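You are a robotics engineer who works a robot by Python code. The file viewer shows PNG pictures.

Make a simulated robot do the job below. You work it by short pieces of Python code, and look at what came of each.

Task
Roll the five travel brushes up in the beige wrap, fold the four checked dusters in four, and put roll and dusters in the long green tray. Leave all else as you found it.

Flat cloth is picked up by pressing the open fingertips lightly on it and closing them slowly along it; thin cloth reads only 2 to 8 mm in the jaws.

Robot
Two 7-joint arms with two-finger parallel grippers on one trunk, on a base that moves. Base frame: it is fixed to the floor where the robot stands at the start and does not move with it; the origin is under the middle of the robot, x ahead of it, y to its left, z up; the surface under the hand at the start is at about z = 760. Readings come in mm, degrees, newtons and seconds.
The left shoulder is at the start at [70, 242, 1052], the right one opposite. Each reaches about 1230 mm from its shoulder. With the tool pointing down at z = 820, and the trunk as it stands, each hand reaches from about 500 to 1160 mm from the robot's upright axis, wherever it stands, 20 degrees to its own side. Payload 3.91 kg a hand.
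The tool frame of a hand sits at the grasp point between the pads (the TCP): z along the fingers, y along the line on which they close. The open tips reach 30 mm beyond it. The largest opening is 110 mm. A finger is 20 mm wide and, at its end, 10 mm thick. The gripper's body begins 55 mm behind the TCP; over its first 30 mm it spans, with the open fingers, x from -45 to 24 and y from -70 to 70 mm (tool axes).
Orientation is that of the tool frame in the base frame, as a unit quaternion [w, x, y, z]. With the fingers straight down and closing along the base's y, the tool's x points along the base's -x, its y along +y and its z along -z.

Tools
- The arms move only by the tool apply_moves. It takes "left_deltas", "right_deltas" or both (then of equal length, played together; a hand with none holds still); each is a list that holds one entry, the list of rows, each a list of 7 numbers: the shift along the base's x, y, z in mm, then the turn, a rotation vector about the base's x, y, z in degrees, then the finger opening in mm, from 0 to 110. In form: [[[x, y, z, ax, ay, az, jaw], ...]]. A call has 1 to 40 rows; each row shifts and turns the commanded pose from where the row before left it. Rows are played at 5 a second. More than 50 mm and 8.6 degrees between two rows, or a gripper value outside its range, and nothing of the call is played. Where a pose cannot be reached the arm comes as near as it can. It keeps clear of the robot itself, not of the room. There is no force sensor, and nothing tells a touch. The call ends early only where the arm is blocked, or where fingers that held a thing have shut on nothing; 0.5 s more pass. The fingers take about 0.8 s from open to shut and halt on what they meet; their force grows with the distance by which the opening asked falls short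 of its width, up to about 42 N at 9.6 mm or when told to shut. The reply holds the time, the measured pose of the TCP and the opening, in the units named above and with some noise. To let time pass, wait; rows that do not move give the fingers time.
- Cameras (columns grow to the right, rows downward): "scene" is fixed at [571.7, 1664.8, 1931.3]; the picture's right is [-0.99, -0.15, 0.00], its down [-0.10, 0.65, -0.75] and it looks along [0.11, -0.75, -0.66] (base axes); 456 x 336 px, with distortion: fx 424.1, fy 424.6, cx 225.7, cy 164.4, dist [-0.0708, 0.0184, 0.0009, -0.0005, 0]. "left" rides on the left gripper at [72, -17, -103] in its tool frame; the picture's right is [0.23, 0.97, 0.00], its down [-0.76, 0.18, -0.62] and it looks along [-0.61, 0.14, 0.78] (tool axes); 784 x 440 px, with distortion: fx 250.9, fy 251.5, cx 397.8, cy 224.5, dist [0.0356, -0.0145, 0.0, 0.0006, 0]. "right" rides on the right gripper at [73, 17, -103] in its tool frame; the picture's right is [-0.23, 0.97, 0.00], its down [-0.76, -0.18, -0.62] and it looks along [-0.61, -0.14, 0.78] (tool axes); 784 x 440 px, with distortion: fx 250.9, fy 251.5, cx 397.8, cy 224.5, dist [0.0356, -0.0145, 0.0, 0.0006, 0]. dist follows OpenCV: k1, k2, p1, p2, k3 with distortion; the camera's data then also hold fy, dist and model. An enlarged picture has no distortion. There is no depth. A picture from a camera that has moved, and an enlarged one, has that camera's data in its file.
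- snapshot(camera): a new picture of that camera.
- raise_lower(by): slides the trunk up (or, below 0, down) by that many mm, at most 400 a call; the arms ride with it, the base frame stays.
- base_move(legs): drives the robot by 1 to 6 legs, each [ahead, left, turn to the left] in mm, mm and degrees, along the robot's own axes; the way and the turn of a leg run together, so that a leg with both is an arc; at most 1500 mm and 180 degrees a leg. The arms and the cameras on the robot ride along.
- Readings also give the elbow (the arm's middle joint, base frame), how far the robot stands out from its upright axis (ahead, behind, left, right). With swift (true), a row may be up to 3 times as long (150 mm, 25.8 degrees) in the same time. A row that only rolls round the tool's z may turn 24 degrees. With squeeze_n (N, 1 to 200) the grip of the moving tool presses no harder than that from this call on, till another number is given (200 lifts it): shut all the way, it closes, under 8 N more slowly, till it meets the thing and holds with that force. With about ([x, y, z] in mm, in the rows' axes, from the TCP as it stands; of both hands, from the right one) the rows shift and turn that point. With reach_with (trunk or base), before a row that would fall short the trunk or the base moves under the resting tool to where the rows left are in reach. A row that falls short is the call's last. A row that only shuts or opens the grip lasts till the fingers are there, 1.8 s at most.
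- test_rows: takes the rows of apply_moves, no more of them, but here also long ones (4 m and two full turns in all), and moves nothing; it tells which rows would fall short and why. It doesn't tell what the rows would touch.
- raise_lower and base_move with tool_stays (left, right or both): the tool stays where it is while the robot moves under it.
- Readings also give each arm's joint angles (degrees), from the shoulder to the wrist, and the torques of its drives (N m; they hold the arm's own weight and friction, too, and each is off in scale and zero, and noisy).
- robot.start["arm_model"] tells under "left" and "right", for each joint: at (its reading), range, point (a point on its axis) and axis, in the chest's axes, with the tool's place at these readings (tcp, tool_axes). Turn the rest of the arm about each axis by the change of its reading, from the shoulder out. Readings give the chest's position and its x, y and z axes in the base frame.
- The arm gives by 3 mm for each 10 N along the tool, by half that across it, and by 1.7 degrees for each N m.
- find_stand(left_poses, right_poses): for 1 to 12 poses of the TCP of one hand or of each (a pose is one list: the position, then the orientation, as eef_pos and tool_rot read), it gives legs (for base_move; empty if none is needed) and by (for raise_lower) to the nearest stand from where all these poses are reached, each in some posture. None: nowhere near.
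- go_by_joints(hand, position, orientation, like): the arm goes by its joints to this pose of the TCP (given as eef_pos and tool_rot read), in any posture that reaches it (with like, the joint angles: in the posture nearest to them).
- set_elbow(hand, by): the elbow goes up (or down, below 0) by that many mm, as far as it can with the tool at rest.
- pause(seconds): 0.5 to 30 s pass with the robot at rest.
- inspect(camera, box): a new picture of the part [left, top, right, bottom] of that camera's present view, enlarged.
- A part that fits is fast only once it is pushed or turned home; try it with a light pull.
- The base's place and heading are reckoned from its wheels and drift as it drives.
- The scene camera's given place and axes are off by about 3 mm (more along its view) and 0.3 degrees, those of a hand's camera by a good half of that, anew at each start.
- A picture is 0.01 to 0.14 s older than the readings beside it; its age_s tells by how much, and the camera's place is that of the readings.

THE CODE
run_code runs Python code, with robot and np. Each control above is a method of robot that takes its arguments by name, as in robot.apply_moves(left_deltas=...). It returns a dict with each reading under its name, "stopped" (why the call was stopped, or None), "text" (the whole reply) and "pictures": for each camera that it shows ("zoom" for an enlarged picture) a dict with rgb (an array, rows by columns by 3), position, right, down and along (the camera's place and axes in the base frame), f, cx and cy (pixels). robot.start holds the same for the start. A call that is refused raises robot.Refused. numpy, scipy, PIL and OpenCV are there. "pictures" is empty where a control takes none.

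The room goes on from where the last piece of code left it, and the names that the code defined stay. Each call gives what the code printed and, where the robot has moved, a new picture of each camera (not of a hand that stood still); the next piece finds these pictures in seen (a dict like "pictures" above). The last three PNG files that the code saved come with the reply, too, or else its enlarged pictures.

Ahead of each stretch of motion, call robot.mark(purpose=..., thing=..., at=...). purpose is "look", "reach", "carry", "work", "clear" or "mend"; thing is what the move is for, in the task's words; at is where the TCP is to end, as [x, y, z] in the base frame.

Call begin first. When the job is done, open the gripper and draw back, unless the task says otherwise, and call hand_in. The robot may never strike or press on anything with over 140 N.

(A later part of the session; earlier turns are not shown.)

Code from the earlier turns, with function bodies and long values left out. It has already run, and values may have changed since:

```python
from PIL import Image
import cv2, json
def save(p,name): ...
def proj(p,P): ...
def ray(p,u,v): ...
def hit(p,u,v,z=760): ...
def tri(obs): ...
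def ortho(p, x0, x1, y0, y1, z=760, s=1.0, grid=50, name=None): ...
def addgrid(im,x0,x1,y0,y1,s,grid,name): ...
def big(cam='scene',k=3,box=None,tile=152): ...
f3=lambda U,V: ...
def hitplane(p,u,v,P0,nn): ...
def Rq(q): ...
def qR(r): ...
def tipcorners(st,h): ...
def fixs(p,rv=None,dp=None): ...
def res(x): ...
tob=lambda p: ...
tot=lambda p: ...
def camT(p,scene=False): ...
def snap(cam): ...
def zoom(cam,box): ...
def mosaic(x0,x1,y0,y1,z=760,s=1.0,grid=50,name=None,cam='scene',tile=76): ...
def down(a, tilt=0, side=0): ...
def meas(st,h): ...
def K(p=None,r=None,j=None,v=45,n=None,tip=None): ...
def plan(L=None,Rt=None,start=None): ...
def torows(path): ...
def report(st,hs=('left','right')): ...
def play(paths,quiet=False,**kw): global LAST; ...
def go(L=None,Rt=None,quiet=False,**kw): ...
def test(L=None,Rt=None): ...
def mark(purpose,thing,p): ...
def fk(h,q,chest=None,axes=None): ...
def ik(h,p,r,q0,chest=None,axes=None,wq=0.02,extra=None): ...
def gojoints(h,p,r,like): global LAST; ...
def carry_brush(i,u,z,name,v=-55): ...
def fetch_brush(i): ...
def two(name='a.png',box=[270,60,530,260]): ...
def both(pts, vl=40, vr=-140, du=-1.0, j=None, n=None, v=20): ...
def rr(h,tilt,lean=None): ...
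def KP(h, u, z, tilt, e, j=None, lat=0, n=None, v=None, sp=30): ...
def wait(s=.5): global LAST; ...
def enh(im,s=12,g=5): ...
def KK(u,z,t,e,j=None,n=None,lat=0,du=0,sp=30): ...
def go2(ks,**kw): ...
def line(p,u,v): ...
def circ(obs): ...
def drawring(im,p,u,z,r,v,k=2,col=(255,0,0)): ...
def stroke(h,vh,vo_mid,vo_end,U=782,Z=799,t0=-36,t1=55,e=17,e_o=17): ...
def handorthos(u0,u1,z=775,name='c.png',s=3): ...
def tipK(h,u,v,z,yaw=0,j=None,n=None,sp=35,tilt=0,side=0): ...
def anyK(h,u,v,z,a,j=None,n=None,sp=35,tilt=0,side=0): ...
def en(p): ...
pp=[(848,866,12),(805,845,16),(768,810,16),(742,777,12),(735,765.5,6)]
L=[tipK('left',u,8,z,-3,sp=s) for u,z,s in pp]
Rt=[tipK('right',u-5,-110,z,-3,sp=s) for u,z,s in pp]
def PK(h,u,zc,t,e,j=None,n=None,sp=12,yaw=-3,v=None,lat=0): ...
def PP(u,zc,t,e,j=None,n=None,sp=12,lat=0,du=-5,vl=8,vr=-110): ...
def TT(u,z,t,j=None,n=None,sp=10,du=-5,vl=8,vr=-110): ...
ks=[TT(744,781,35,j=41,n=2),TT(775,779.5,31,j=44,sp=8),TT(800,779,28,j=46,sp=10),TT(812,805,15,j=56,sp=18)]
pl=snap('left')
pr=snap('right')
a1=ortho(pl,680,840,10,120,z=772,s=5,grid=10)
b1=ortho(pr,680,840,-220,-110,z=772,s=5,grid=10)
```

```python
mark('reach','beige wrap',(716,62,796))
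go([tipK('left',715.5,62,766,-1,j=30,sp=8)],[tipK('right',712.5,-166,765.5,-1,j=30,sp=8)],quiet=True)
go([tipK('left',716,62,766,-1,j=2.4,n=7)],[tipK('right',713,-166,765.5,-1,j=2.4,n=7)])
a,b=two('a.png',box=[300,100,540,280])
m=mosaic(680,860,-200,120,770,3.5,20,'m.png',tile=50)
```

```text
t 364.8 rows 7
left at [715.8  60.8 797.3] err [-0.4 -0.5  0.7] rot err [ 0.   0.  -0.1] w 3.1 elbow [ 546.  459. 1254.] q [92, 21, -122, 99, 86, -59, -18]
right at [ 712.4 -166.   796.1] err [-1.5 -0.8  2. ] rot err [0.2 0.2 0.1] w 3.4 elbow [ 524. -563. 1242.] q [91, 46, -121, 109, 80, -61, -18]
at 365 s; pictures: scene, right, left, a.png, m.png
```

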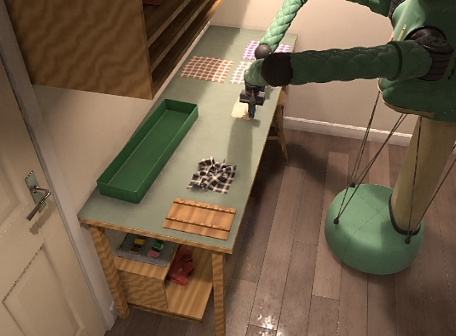

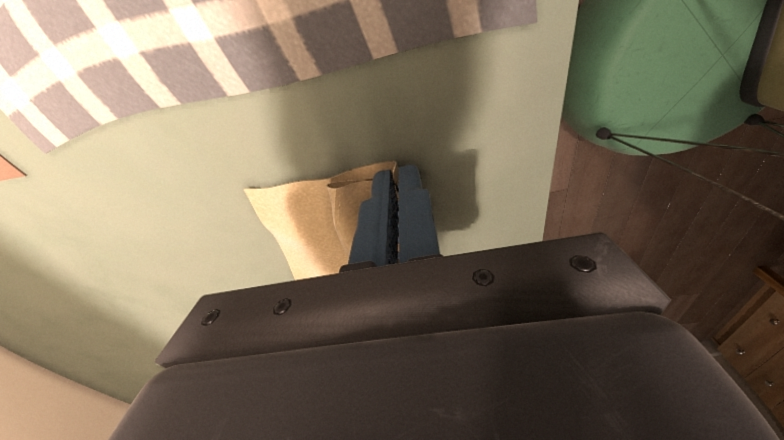

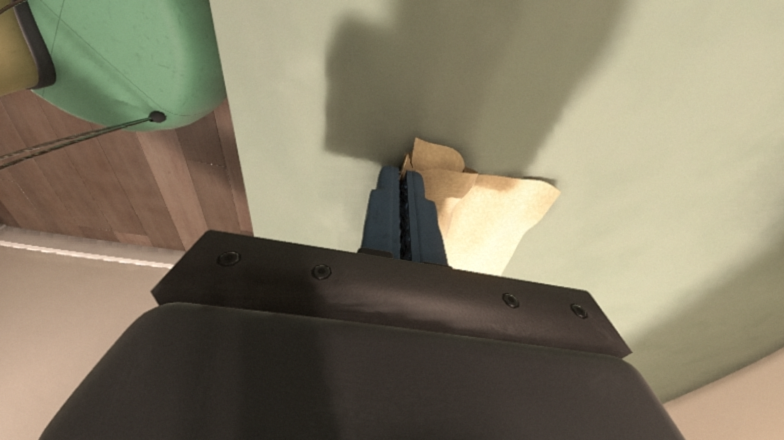

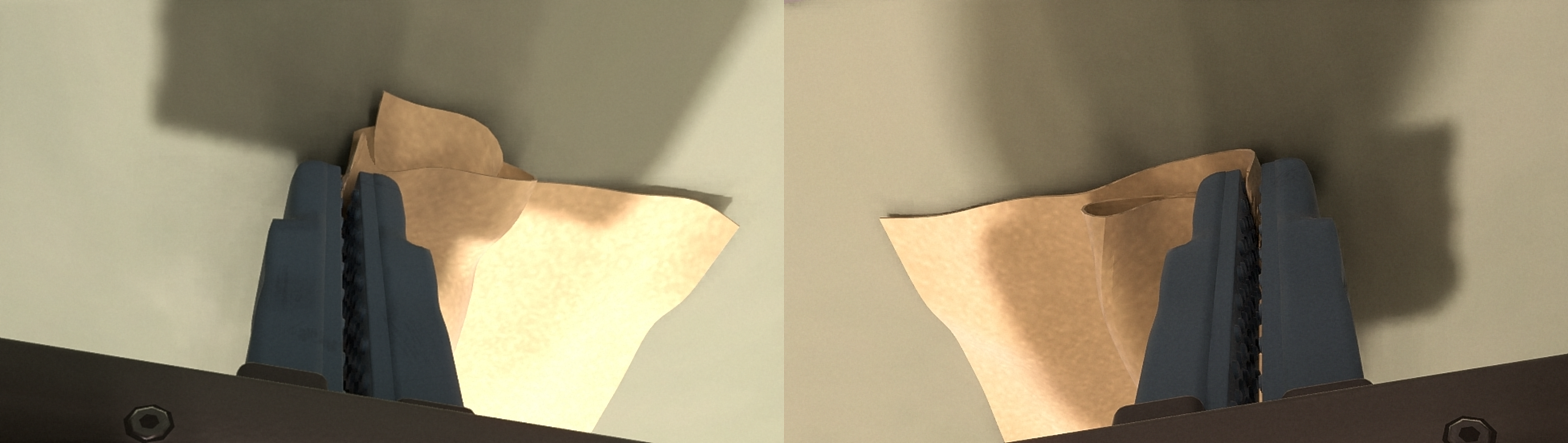

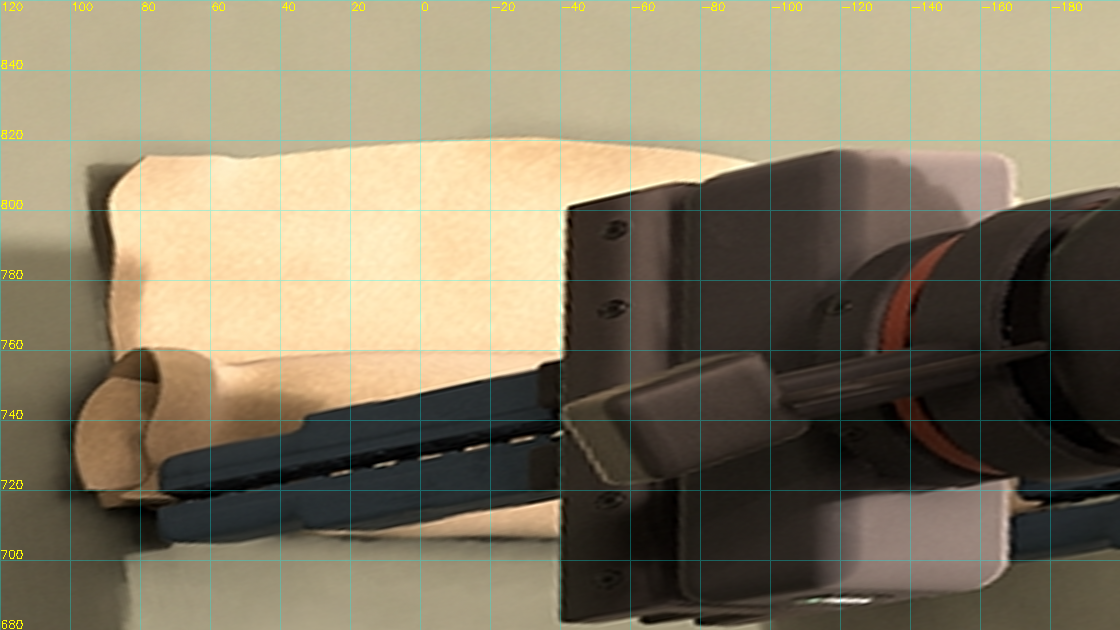

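```python
mark('work','beige wrap',(835,63,800))
pp=[(716,776,0),(728,792,4),(748,801,10),(770,801,16)]
go([tipK('left',u,63,z,-1,tilt=t,sp=8) for u,z,t in pp],[tipK('right',u-3,-167,z,-1,tilt=t,sp=8) for u,z,t in pp])
a,b=two('a.png',box=[300,100,540,280])
m=mosaic(680,860,-200,120,775,3.5,20,'m.png',tile=50)
```

```text
t 367.6 rows 11
left at [777.8  61.6 830.7] err [-0.7 -0.7  0.3] rot err [0.2 0.1 0.3] w 2.7 elbow [ 557.  430. 1239.] q [90, 18, -116, 83, 108, -73, -37]
right at [ 774.7 -167.4  830.1] err [-1.5 -1.2  1.7] rot err [ 0.4 -0.  -0. ] w 3.4 elbow [ 547. -529. 1242.] q [91, 42, -117, 94, 102, -73, -36]
at 369 s; pictures: scene, right, left, a.png, m.png
```

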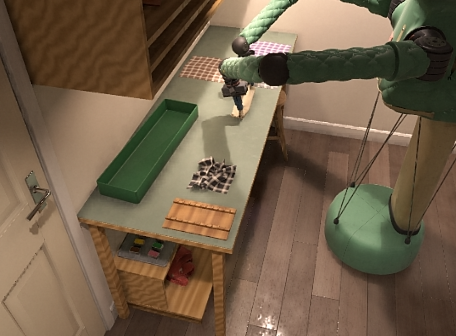

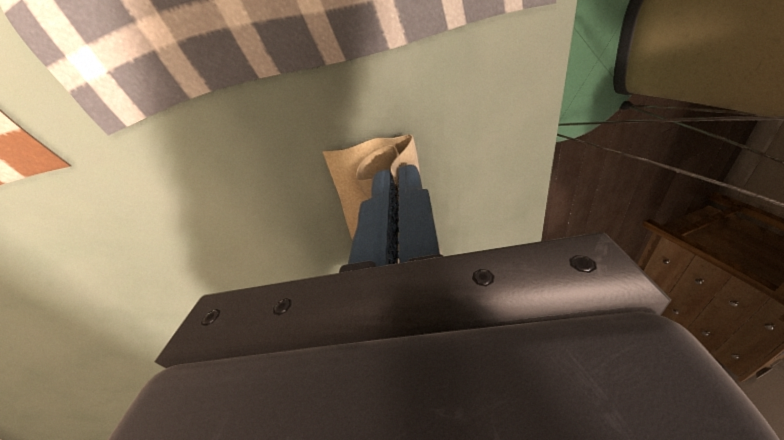

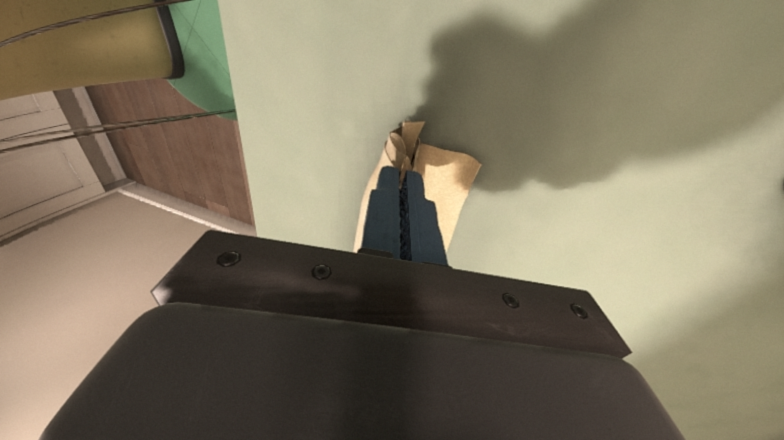

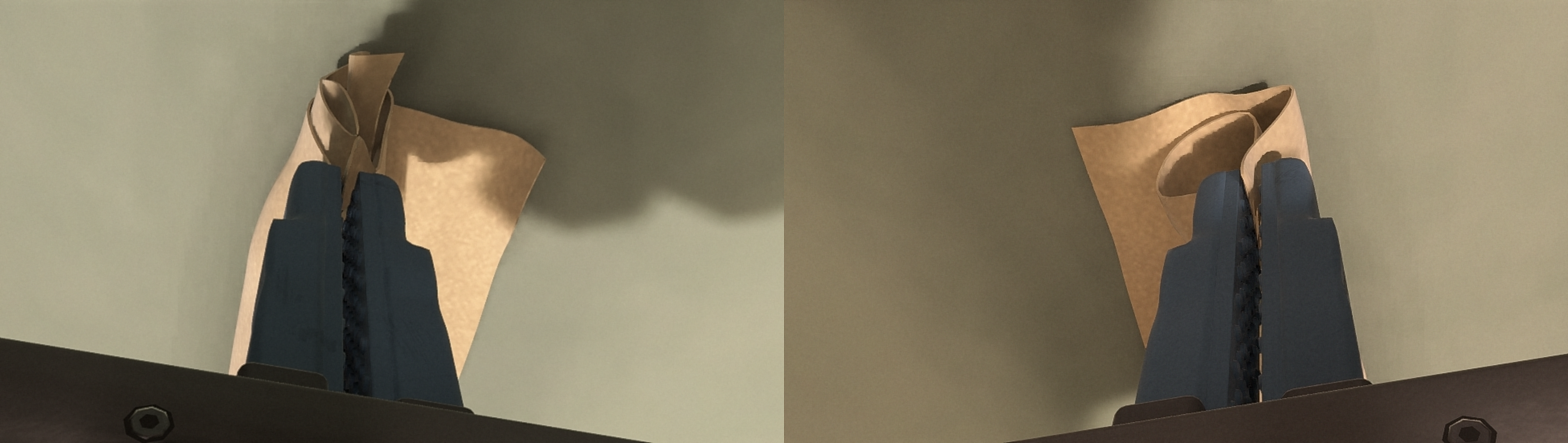

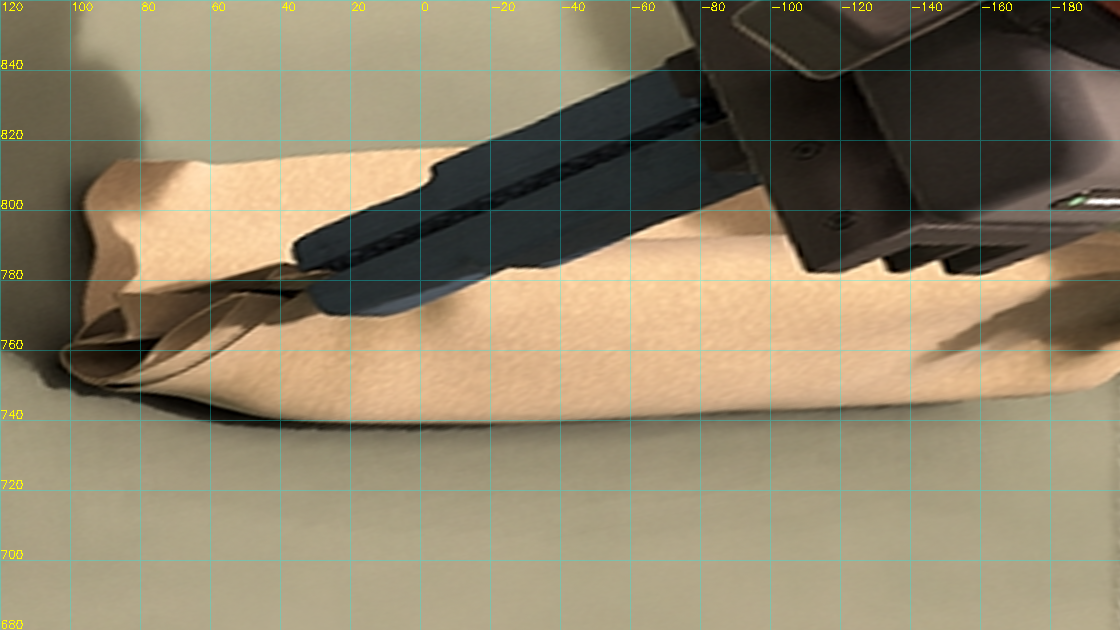

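```python
pp=[(798,797,22),(822,786,28),(838,773,30)]
go([tipK('left',u,63,z,-1,tilt=t,sp=8) for u,z,t in pp],[tipK('right',u-3,-167,z,-1,tilt=t,sp=8) for u,z,t in pp])
a,b=two('a.png',box=[300,100,540,280])
m=mosaic(720,900,-200,120,772,3.5,20,'m.png',tile=50)
```

```text
t 372.6 rows 11
left at [853.2  61.6 799.9] err [-0.  -0.7  0.3] rot err [0.1 0.3 0.1] w 3.1 elbow [ 575.  345. 1175.] q [83, 8, -114, 57, 118, -89, -53]
right at [ 850.1 -167.   799.6] err [-0.8 -0.8  2. ] rot err [ 0.2  0.3 -0. ] w 3.4 elbow [ 586. -452. 1197.] q [85, 33, -114, 71, 115, -86, -50]
at 373 s; pictures: scene, right, left, a.png, m.png
```

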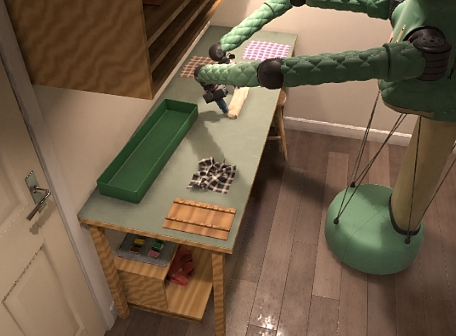

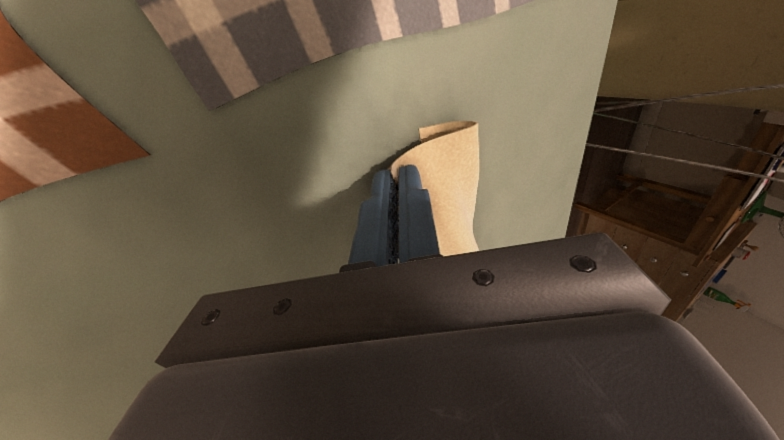

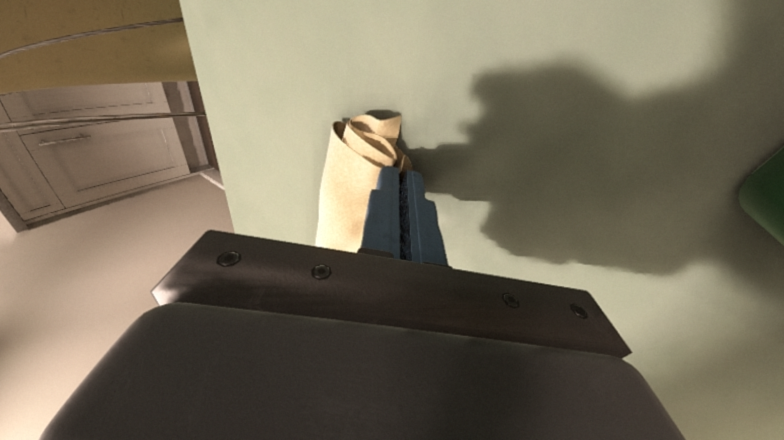

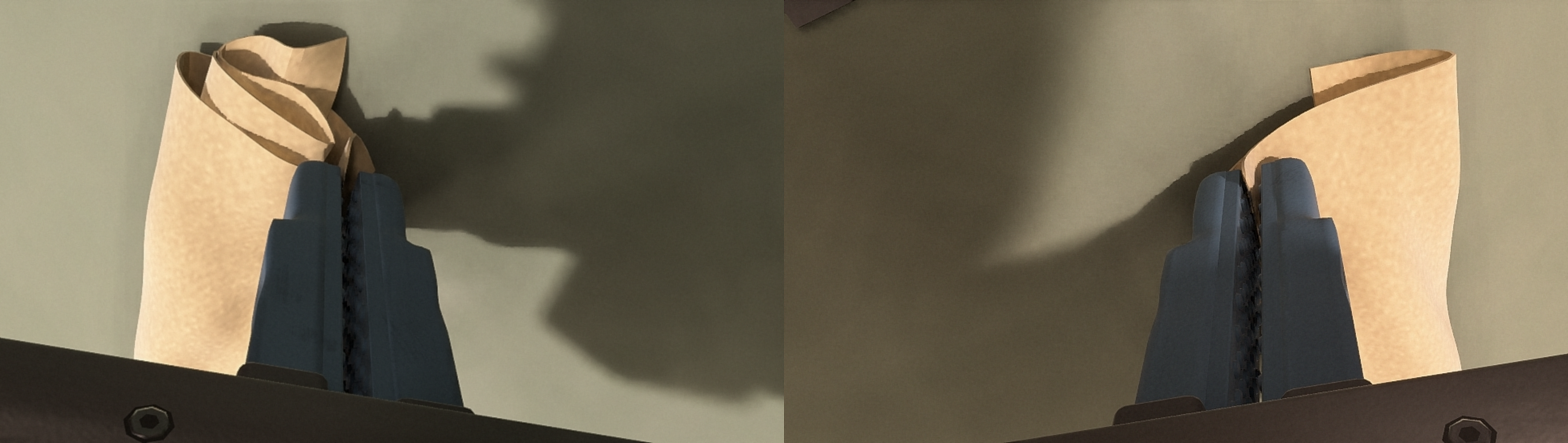

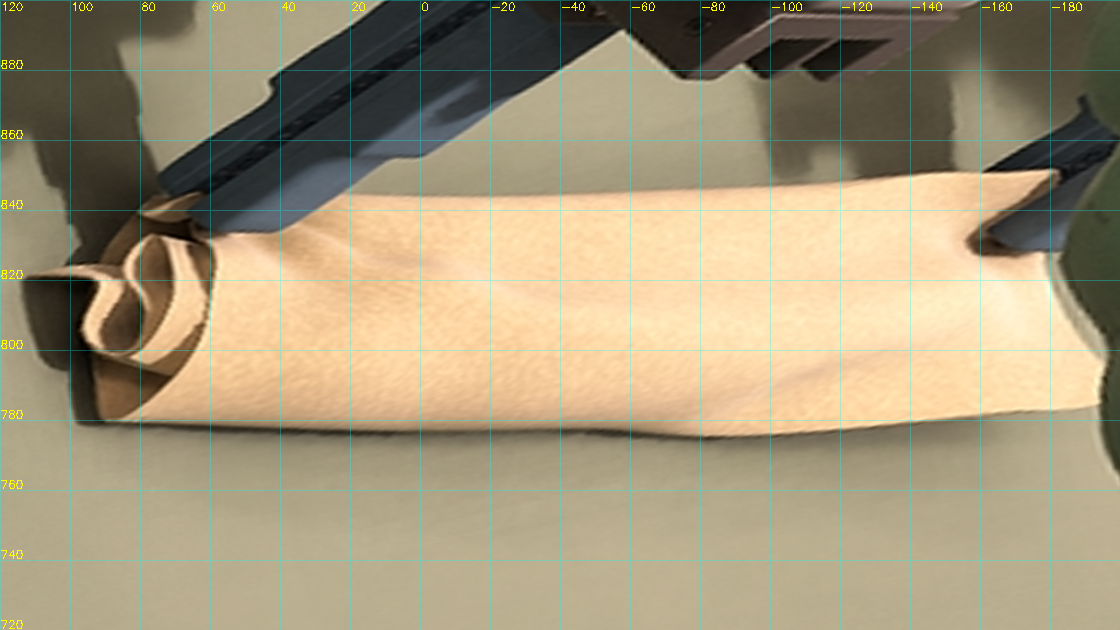

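```python
mark('clear','beige wrap',(850,130,850))
go([tipK('left',835,63,774,-1,tilt=26,j=14,n=3),tipK('left',840,85,785,-1,tilt=20,j=18,sp=12),tipK('left',850,150,835,0,tilt=0,j=30,sp=30)],
   [tipK('right',833,-167,774,-1,tilt=26,j=14,n=3),tipK('right',838,-188,785,-1,tilt=20,j=18,sp=12),tipK('right',850,-220,835,0,tilt=0,j=38,sp=30)])
save(snap('right'),'a.png')
m=mosaic(720,900,-200,120,772,3.5,20,'m.png',tile=50)
```

```text
t 375.8 rows 8
left at [849.3 150.  867. ] err [-0.9  0.7  1.4] rot err [-0.   0.2 -0.1] w 29.9 elbow [ 533.  486. 1279.] q [95, 24, -118, 85, 97, -64, -37]
right at [ 850.2 -220.2  864.6] err [-0.7 -1.   1. ] rot err [ 0.2  0.3 -0. ] w 38.4 elbow [ 529. -556. 1271.] q [95, 45, -118, 93, 92, -65, -38]
at 376 s; pictures: scene, right, left, a.png, m.png
```

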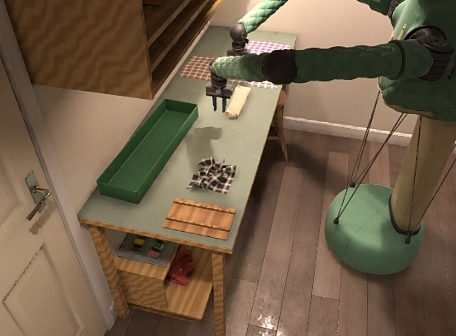

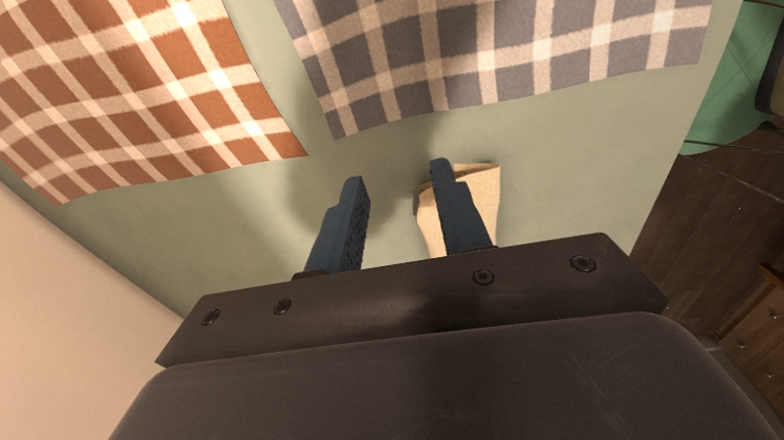

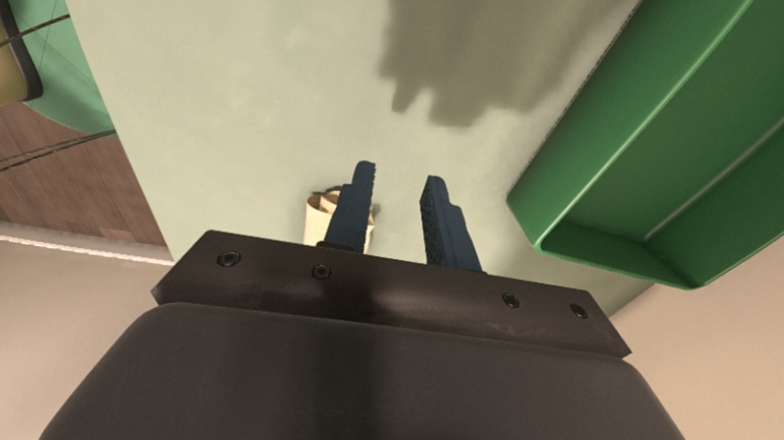

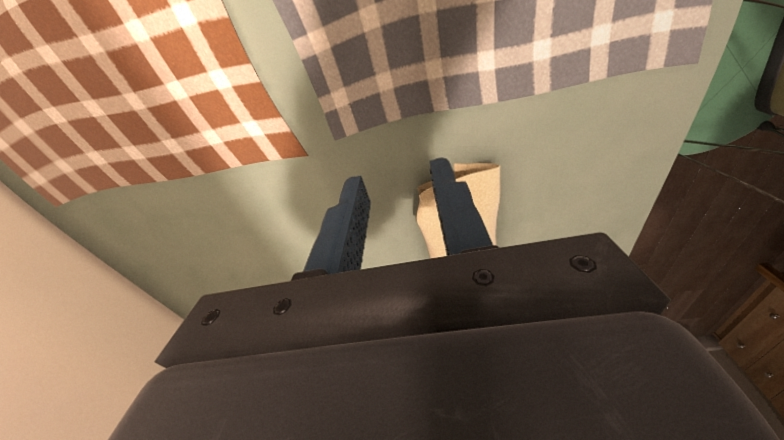

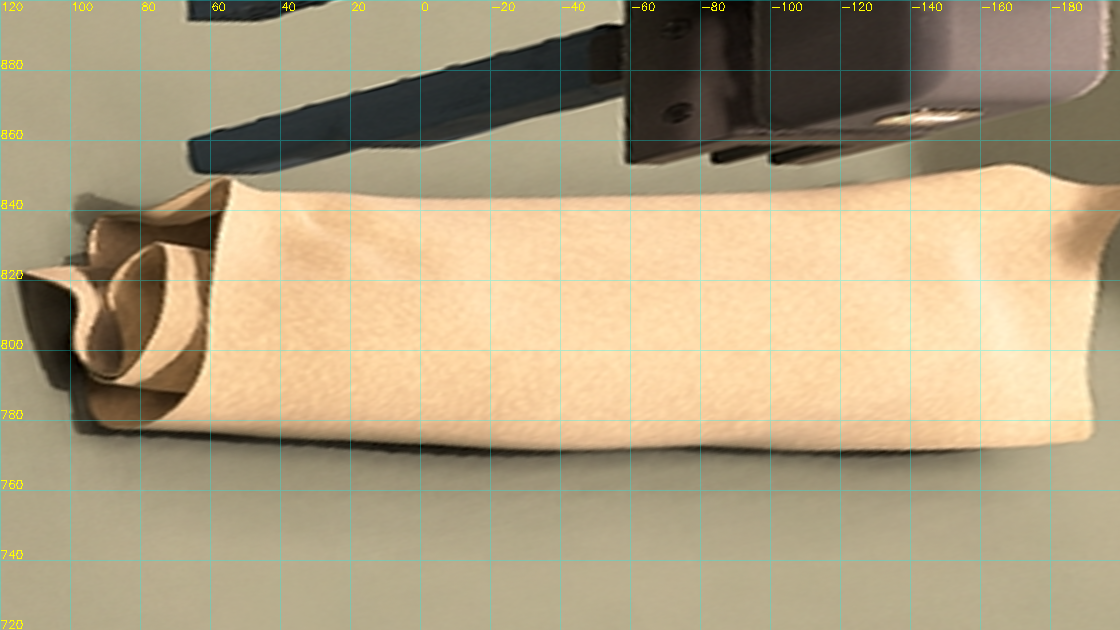

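```python
m=mosaic(640,940,330,660,770,3.4,20,'m.png',tile=50)
s=snap('scene'); uv=proj(s,np.array([[785,500,780.]]))[0]
c=zoom('scene',[uv[0]-34,uv[1]-25,uv[0]+34,uv[1]+25]); Image.fromarray(cv2.resize(c['rgb'],None,fx=2.4,fy=2.4,interpolation=cv2.INTER_CUBIC)).save('c.png')
Image.fromarray(big()).save('a.png')
```

```text
at 376 s; pictures: m.png, c.png, a.png
```

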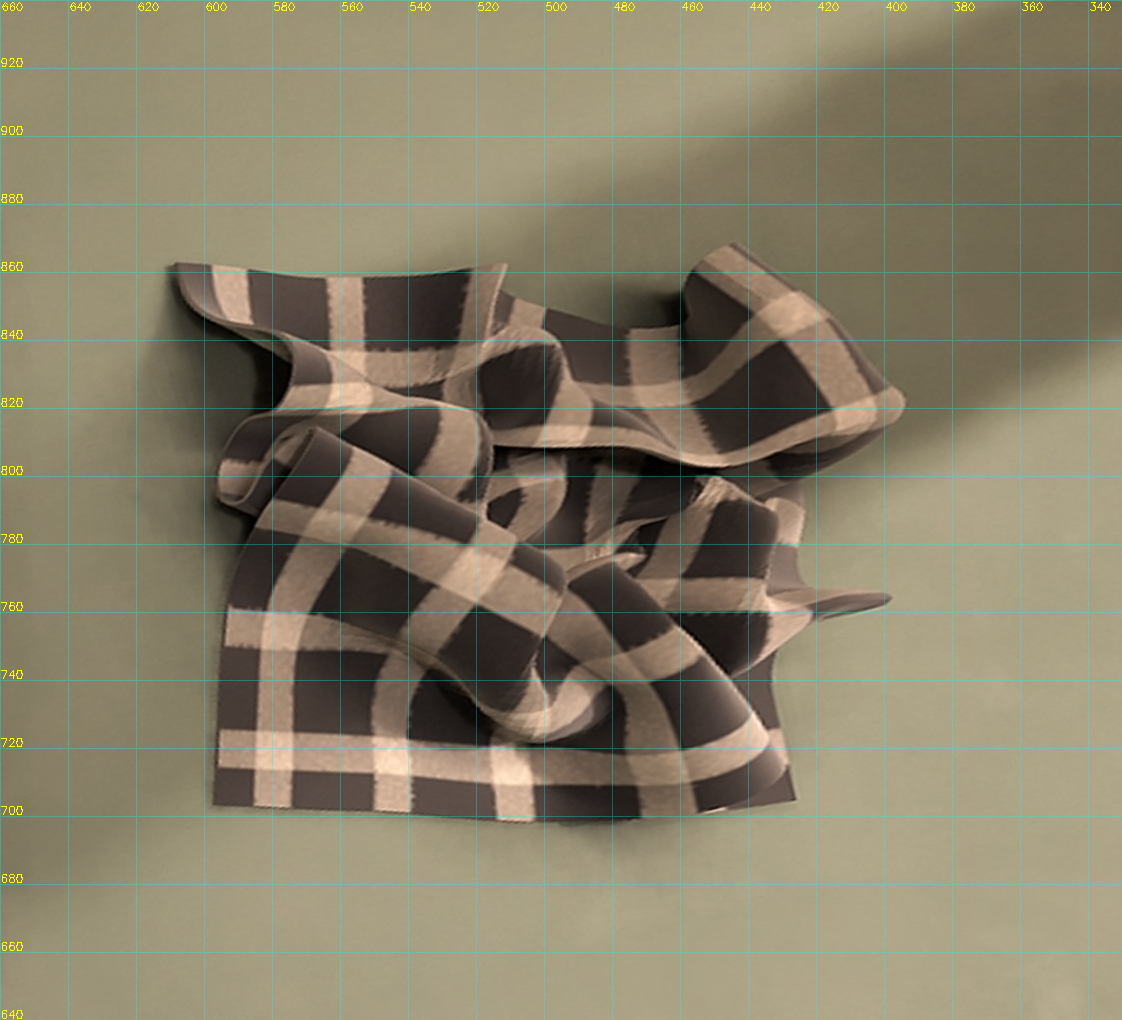

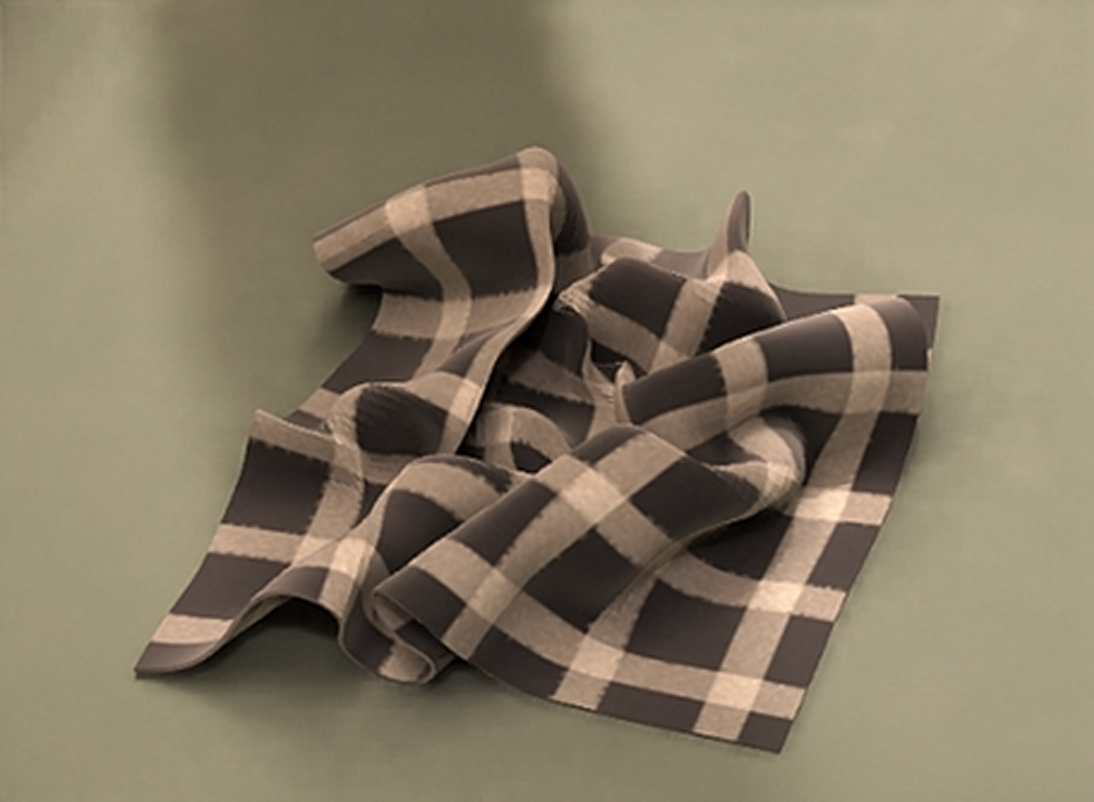

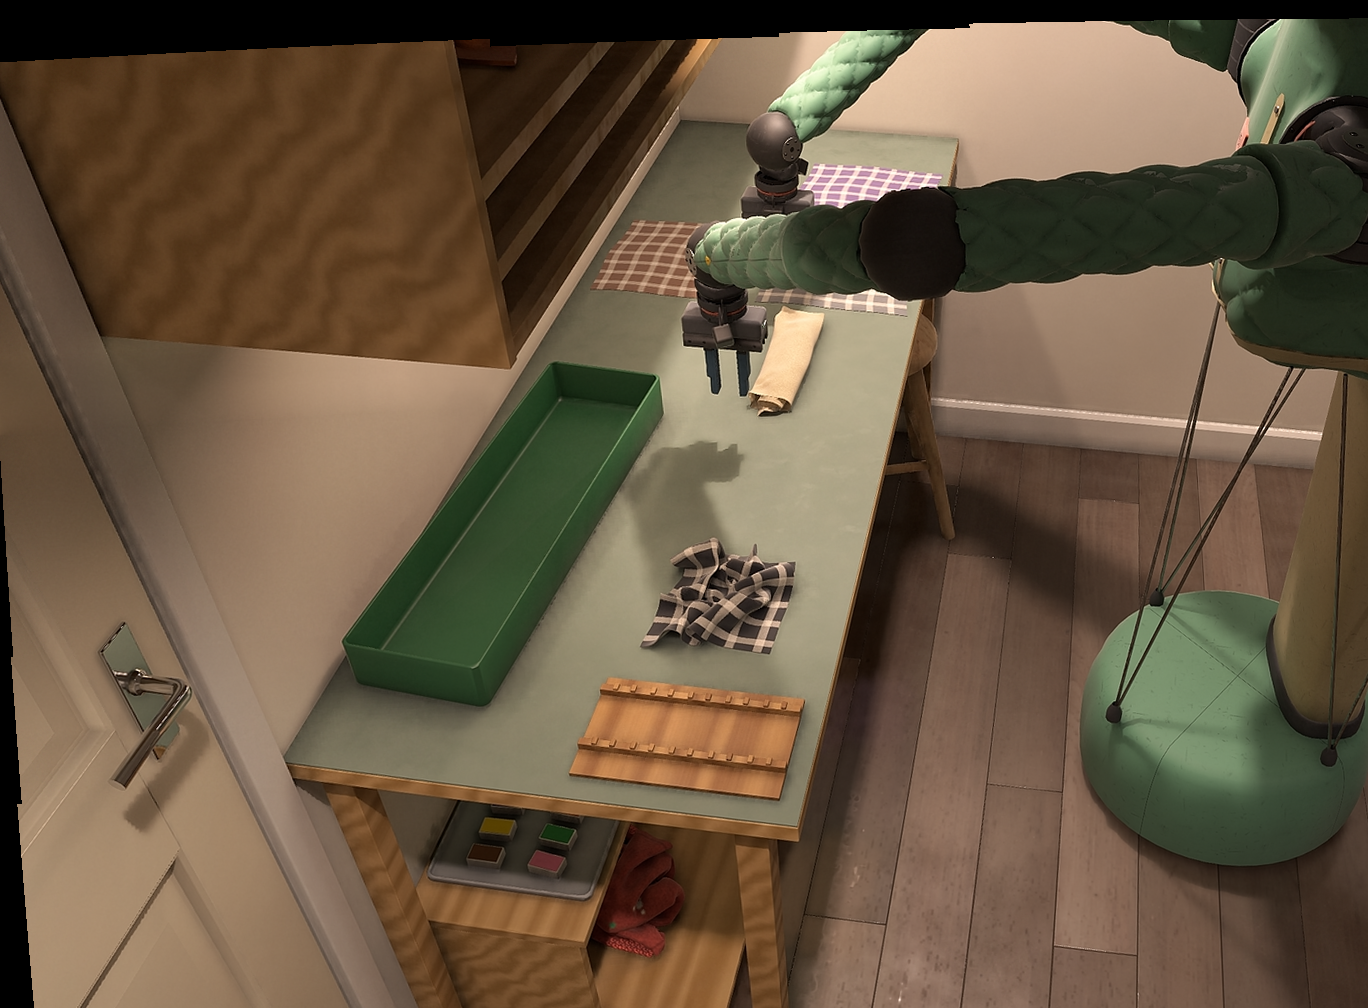

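```python
mark('reach','black checked duster',(854,580,790))
L=[tipK('left',852,420,850,0,j=10,sp=48),tipK('left',854,560,835,0,j=0,sp=40),tipK('left',854,580,800,0,j=0,sp=22)]
Rt=[tipK('right',770,200,850,0,j=10,sp=48),tipK('right',722,400,835,0,j=0,sp=40),tipK('right',719,424,800,0,j=0,sp=22)]
test(L,Rt)
test(L+[tipK('left',854,580,759.3),tipK('left',905,550,759.3)],Rt+[tipK('right',719,424,759.3),tipK('right',665,310,759.3)])
go(L,Rt)
pl=snap('left');pr=snap('right')
a1=ortho(pl,760,920,520,660,z=762,s=4.5,grid=10); b1=ortho(pr,660,820,350,490,z=762,s=4.5,grid=10)
Image.fromarray(np.hstack([a1,b1])).save('b.png')
```

```text
17 every row is in reach
22 every row is in reach
t 380.5 rows 17
left at [854.7 580.  830. ] err [ 0.5  0.7 -0.6] rot err [-0.2  0.1  0.1] w 0.0 elbow [ 399.  660. 1246.] q [92, 48, -120, 71, 101, -64, -74]
right at [719.4 424.7 829.6] err [-0.5 -0.1  1. ] rot err [ 0.1  0.4 -0. ] w 0.0 elbow [ 595.  -40. 1196.] q [85, -12, -111, 63, 95, -70, -9]
at 381 s; pictures: scene, right, left, b.png
```

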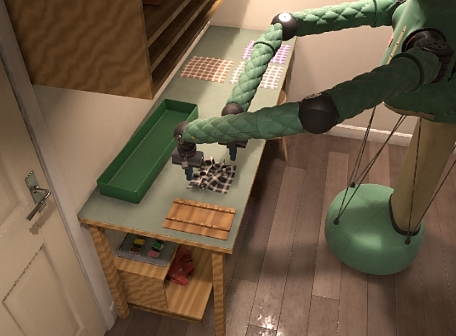

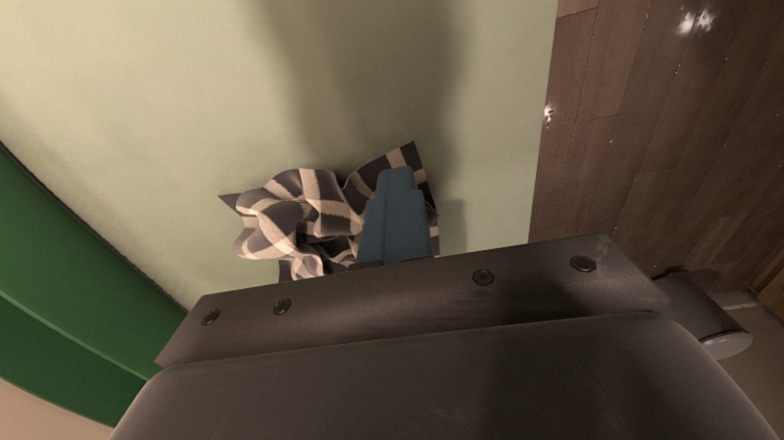

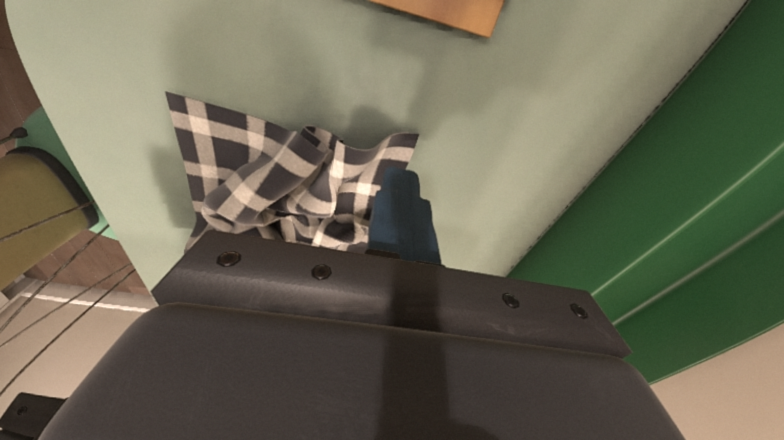

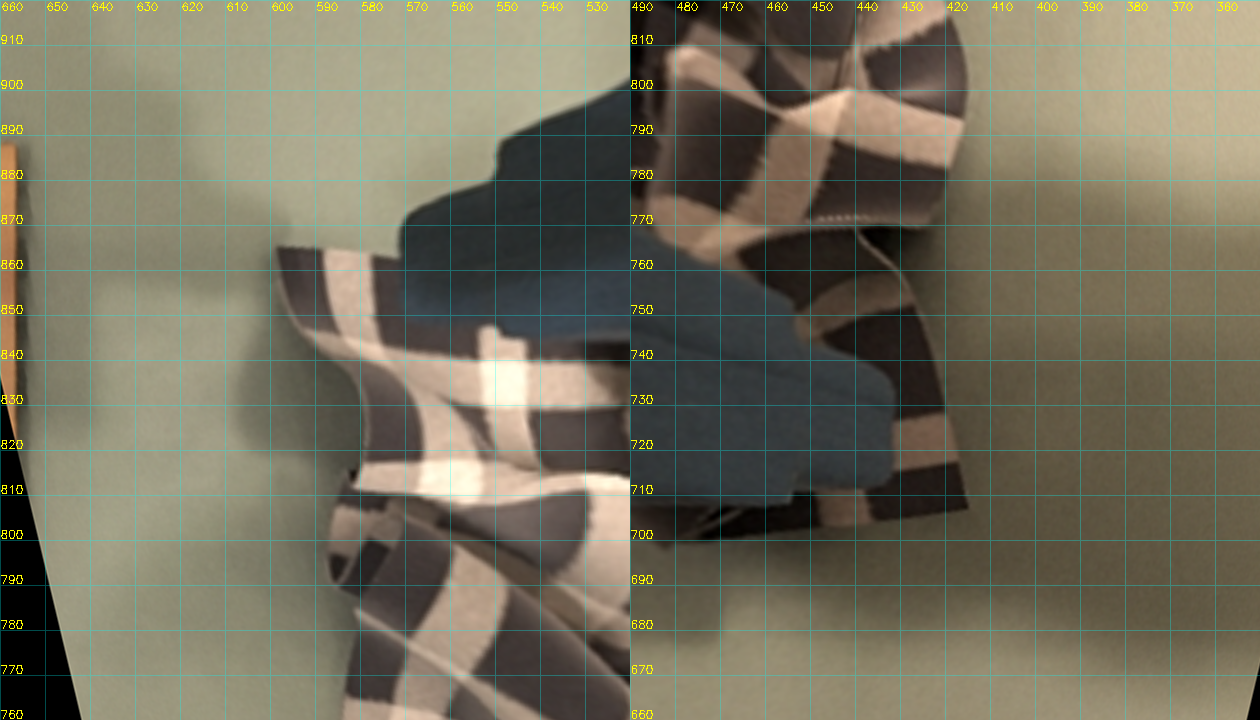

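```python
print(hit(pr,220,195,762))
go([tipK('left',853,585,759.5,0,sp=14)],[tipK('right',718.5,428,759.5,0,sp=14)])
mark('work','black checked duster',(903,548,790))
go([tipK('left',903,548,759.5,0,sp=16)],[tipK('right',667,312,759.5,0,sp=16)])
m=mosaic(620,960,260,620,765,3,20,'m.png',tile=60)
```

```text
[863.18988565 423.03513342 762.        ]
t 381.6 rows 3
left at [853.2 584.6 790.8] err [-0.   0.3  0.7] rot err [-0.2 -0.   0.1] w 0.0 elbow [ 406.  653. 1226.] q [89, 46, -120, 69, 101, -61, -75]
right at [718.8 428.8 791.7] err [-0.6 -0.   3.6] rot err [ 0.1  0.2 -0. ] w 0.0 elbow [ 587.  -28. 1172.] q [83, -13, -112, 60, 94, -68, -11]
t 383.5 rows 8
left at [902.9 548.2 790.6] err [-0.3  0.9  0.5] rot err [-0.2  0.2  0.2] w 0.0 elbow [ 449.  610. 1213.] q [87, 40, -118, 61, 104, -62, -77]
right at [667.2 314.2 791.6] err [-0.7  1.4  3.5] rot err [ 0.3  0.2 -0. ] w 0.0 elbow [ 625. -142. 1207.] q [87, -1, -116, 84, 89, -64, 1]
at 384 s; pictures: scene, right, left, m.png
```

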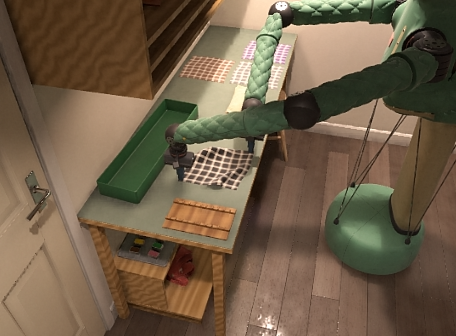

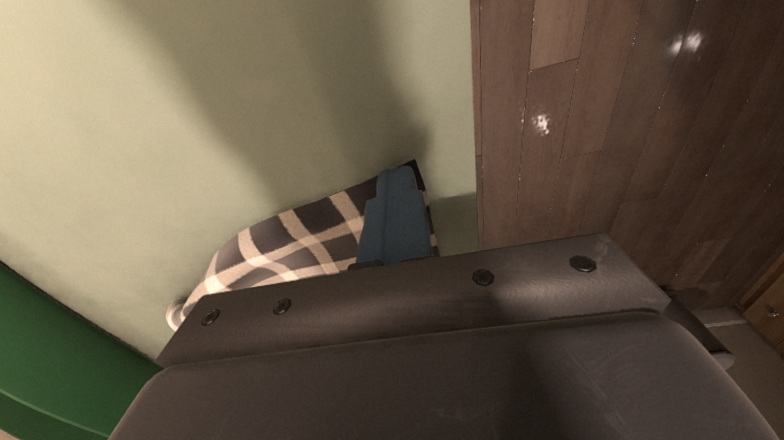

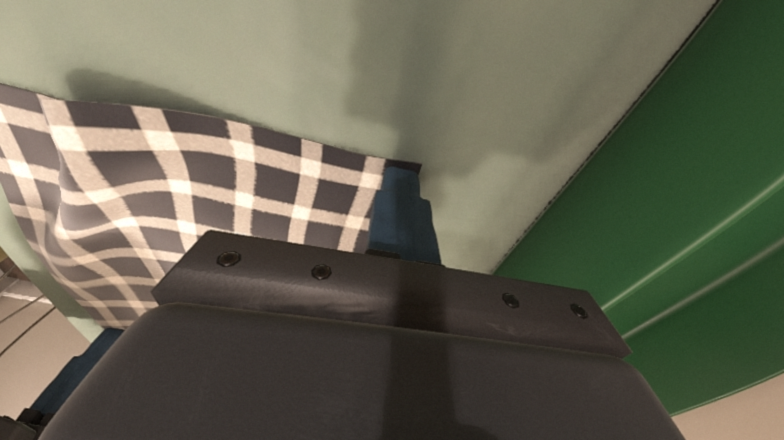

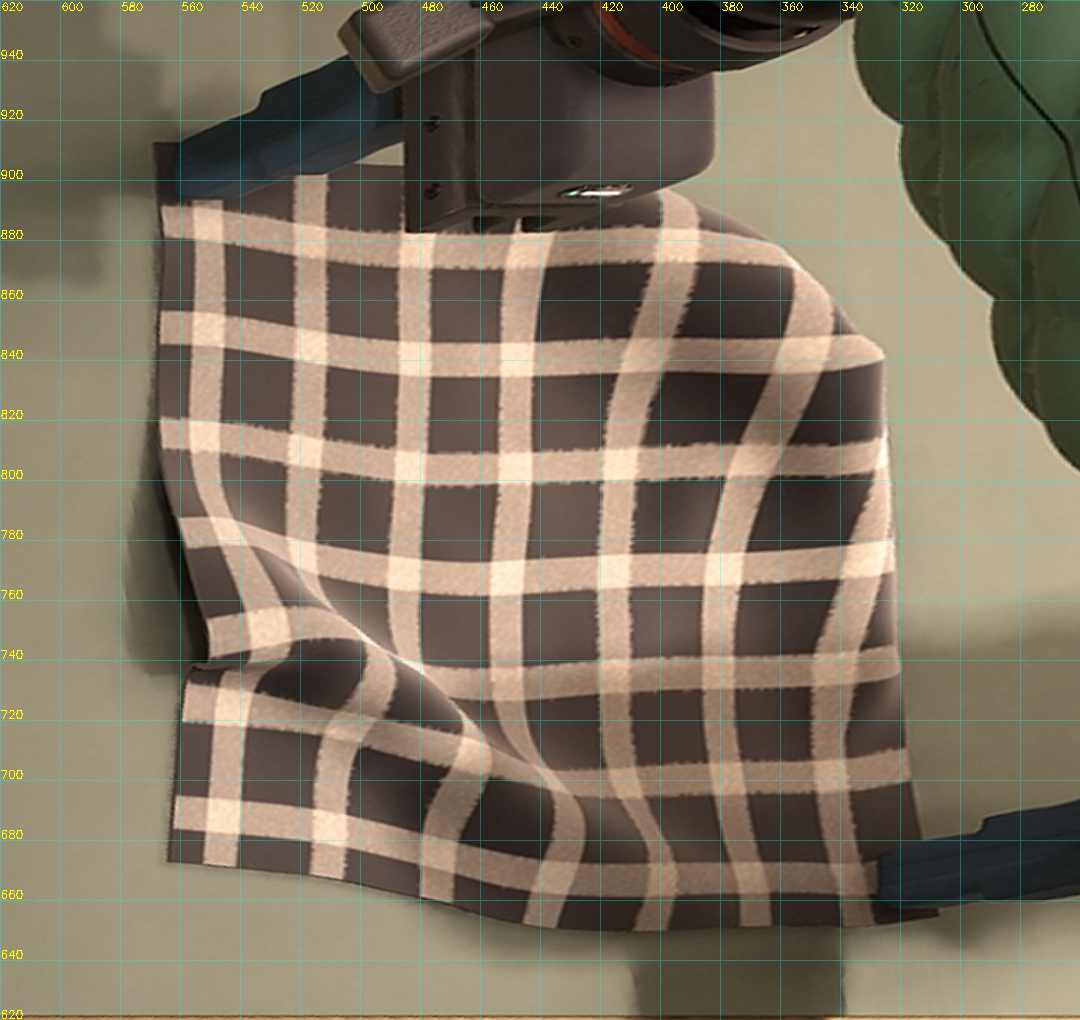

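```python
mark('reach','black checked duster',(686,547,790))
L=[tipK('left',900,550,785,0,sp=22),tipK('left',800,555,820,0,sp=45),tipK('left',700,548,810,0,sp=40),tipK('left',686,547,790,0,sp=20)]
Rt=[tipK('right',669,310,785,0,sp=22),tipK('right',760,300,825,0,sp=45),tipK('right',850,315,830,0,sp=40),tipK('right',868,325,820,0,sp=20)]
test(L,Rt); go(L,Rt)
pl=snap('left');pr=snap('right')
a1=ortho(pl,640,800,480,620,z=762,s=4.5,grid=10); b1=ortho(pr,780,940,280,420,z=762,s=4.5,grid=10)
Image.fromarray(np.hstack([a1,b1])).save('b.png')
save(zoom('right',[280,90,520,280]),'a.png')
m=mosaic(620,960,260,620,765,3,20,'m.png',tile=60)
```

```text
8 every row is in reach
t 385.9 rows 8
left at [686.1 546.5 820.2] err [-0.1  0.2 -0.4] rot err [-0.2 -0.   0.1] w 0.0 elbow [ 279.  738. 1254.] q [95, 63, -122, 99, 87, -62, -58]
right at [868.  325.3 850.2] err [-0.9 -0.5  1.6] rot err [ 0.1  0.4 -0. ] w 0.0 elbow [ 612.  -91. 1199.] q [86, -6, -110, 52, 99, -72, -27]
at 386 s; pictures: scene, right, left, b.png, a.png, m.png
```

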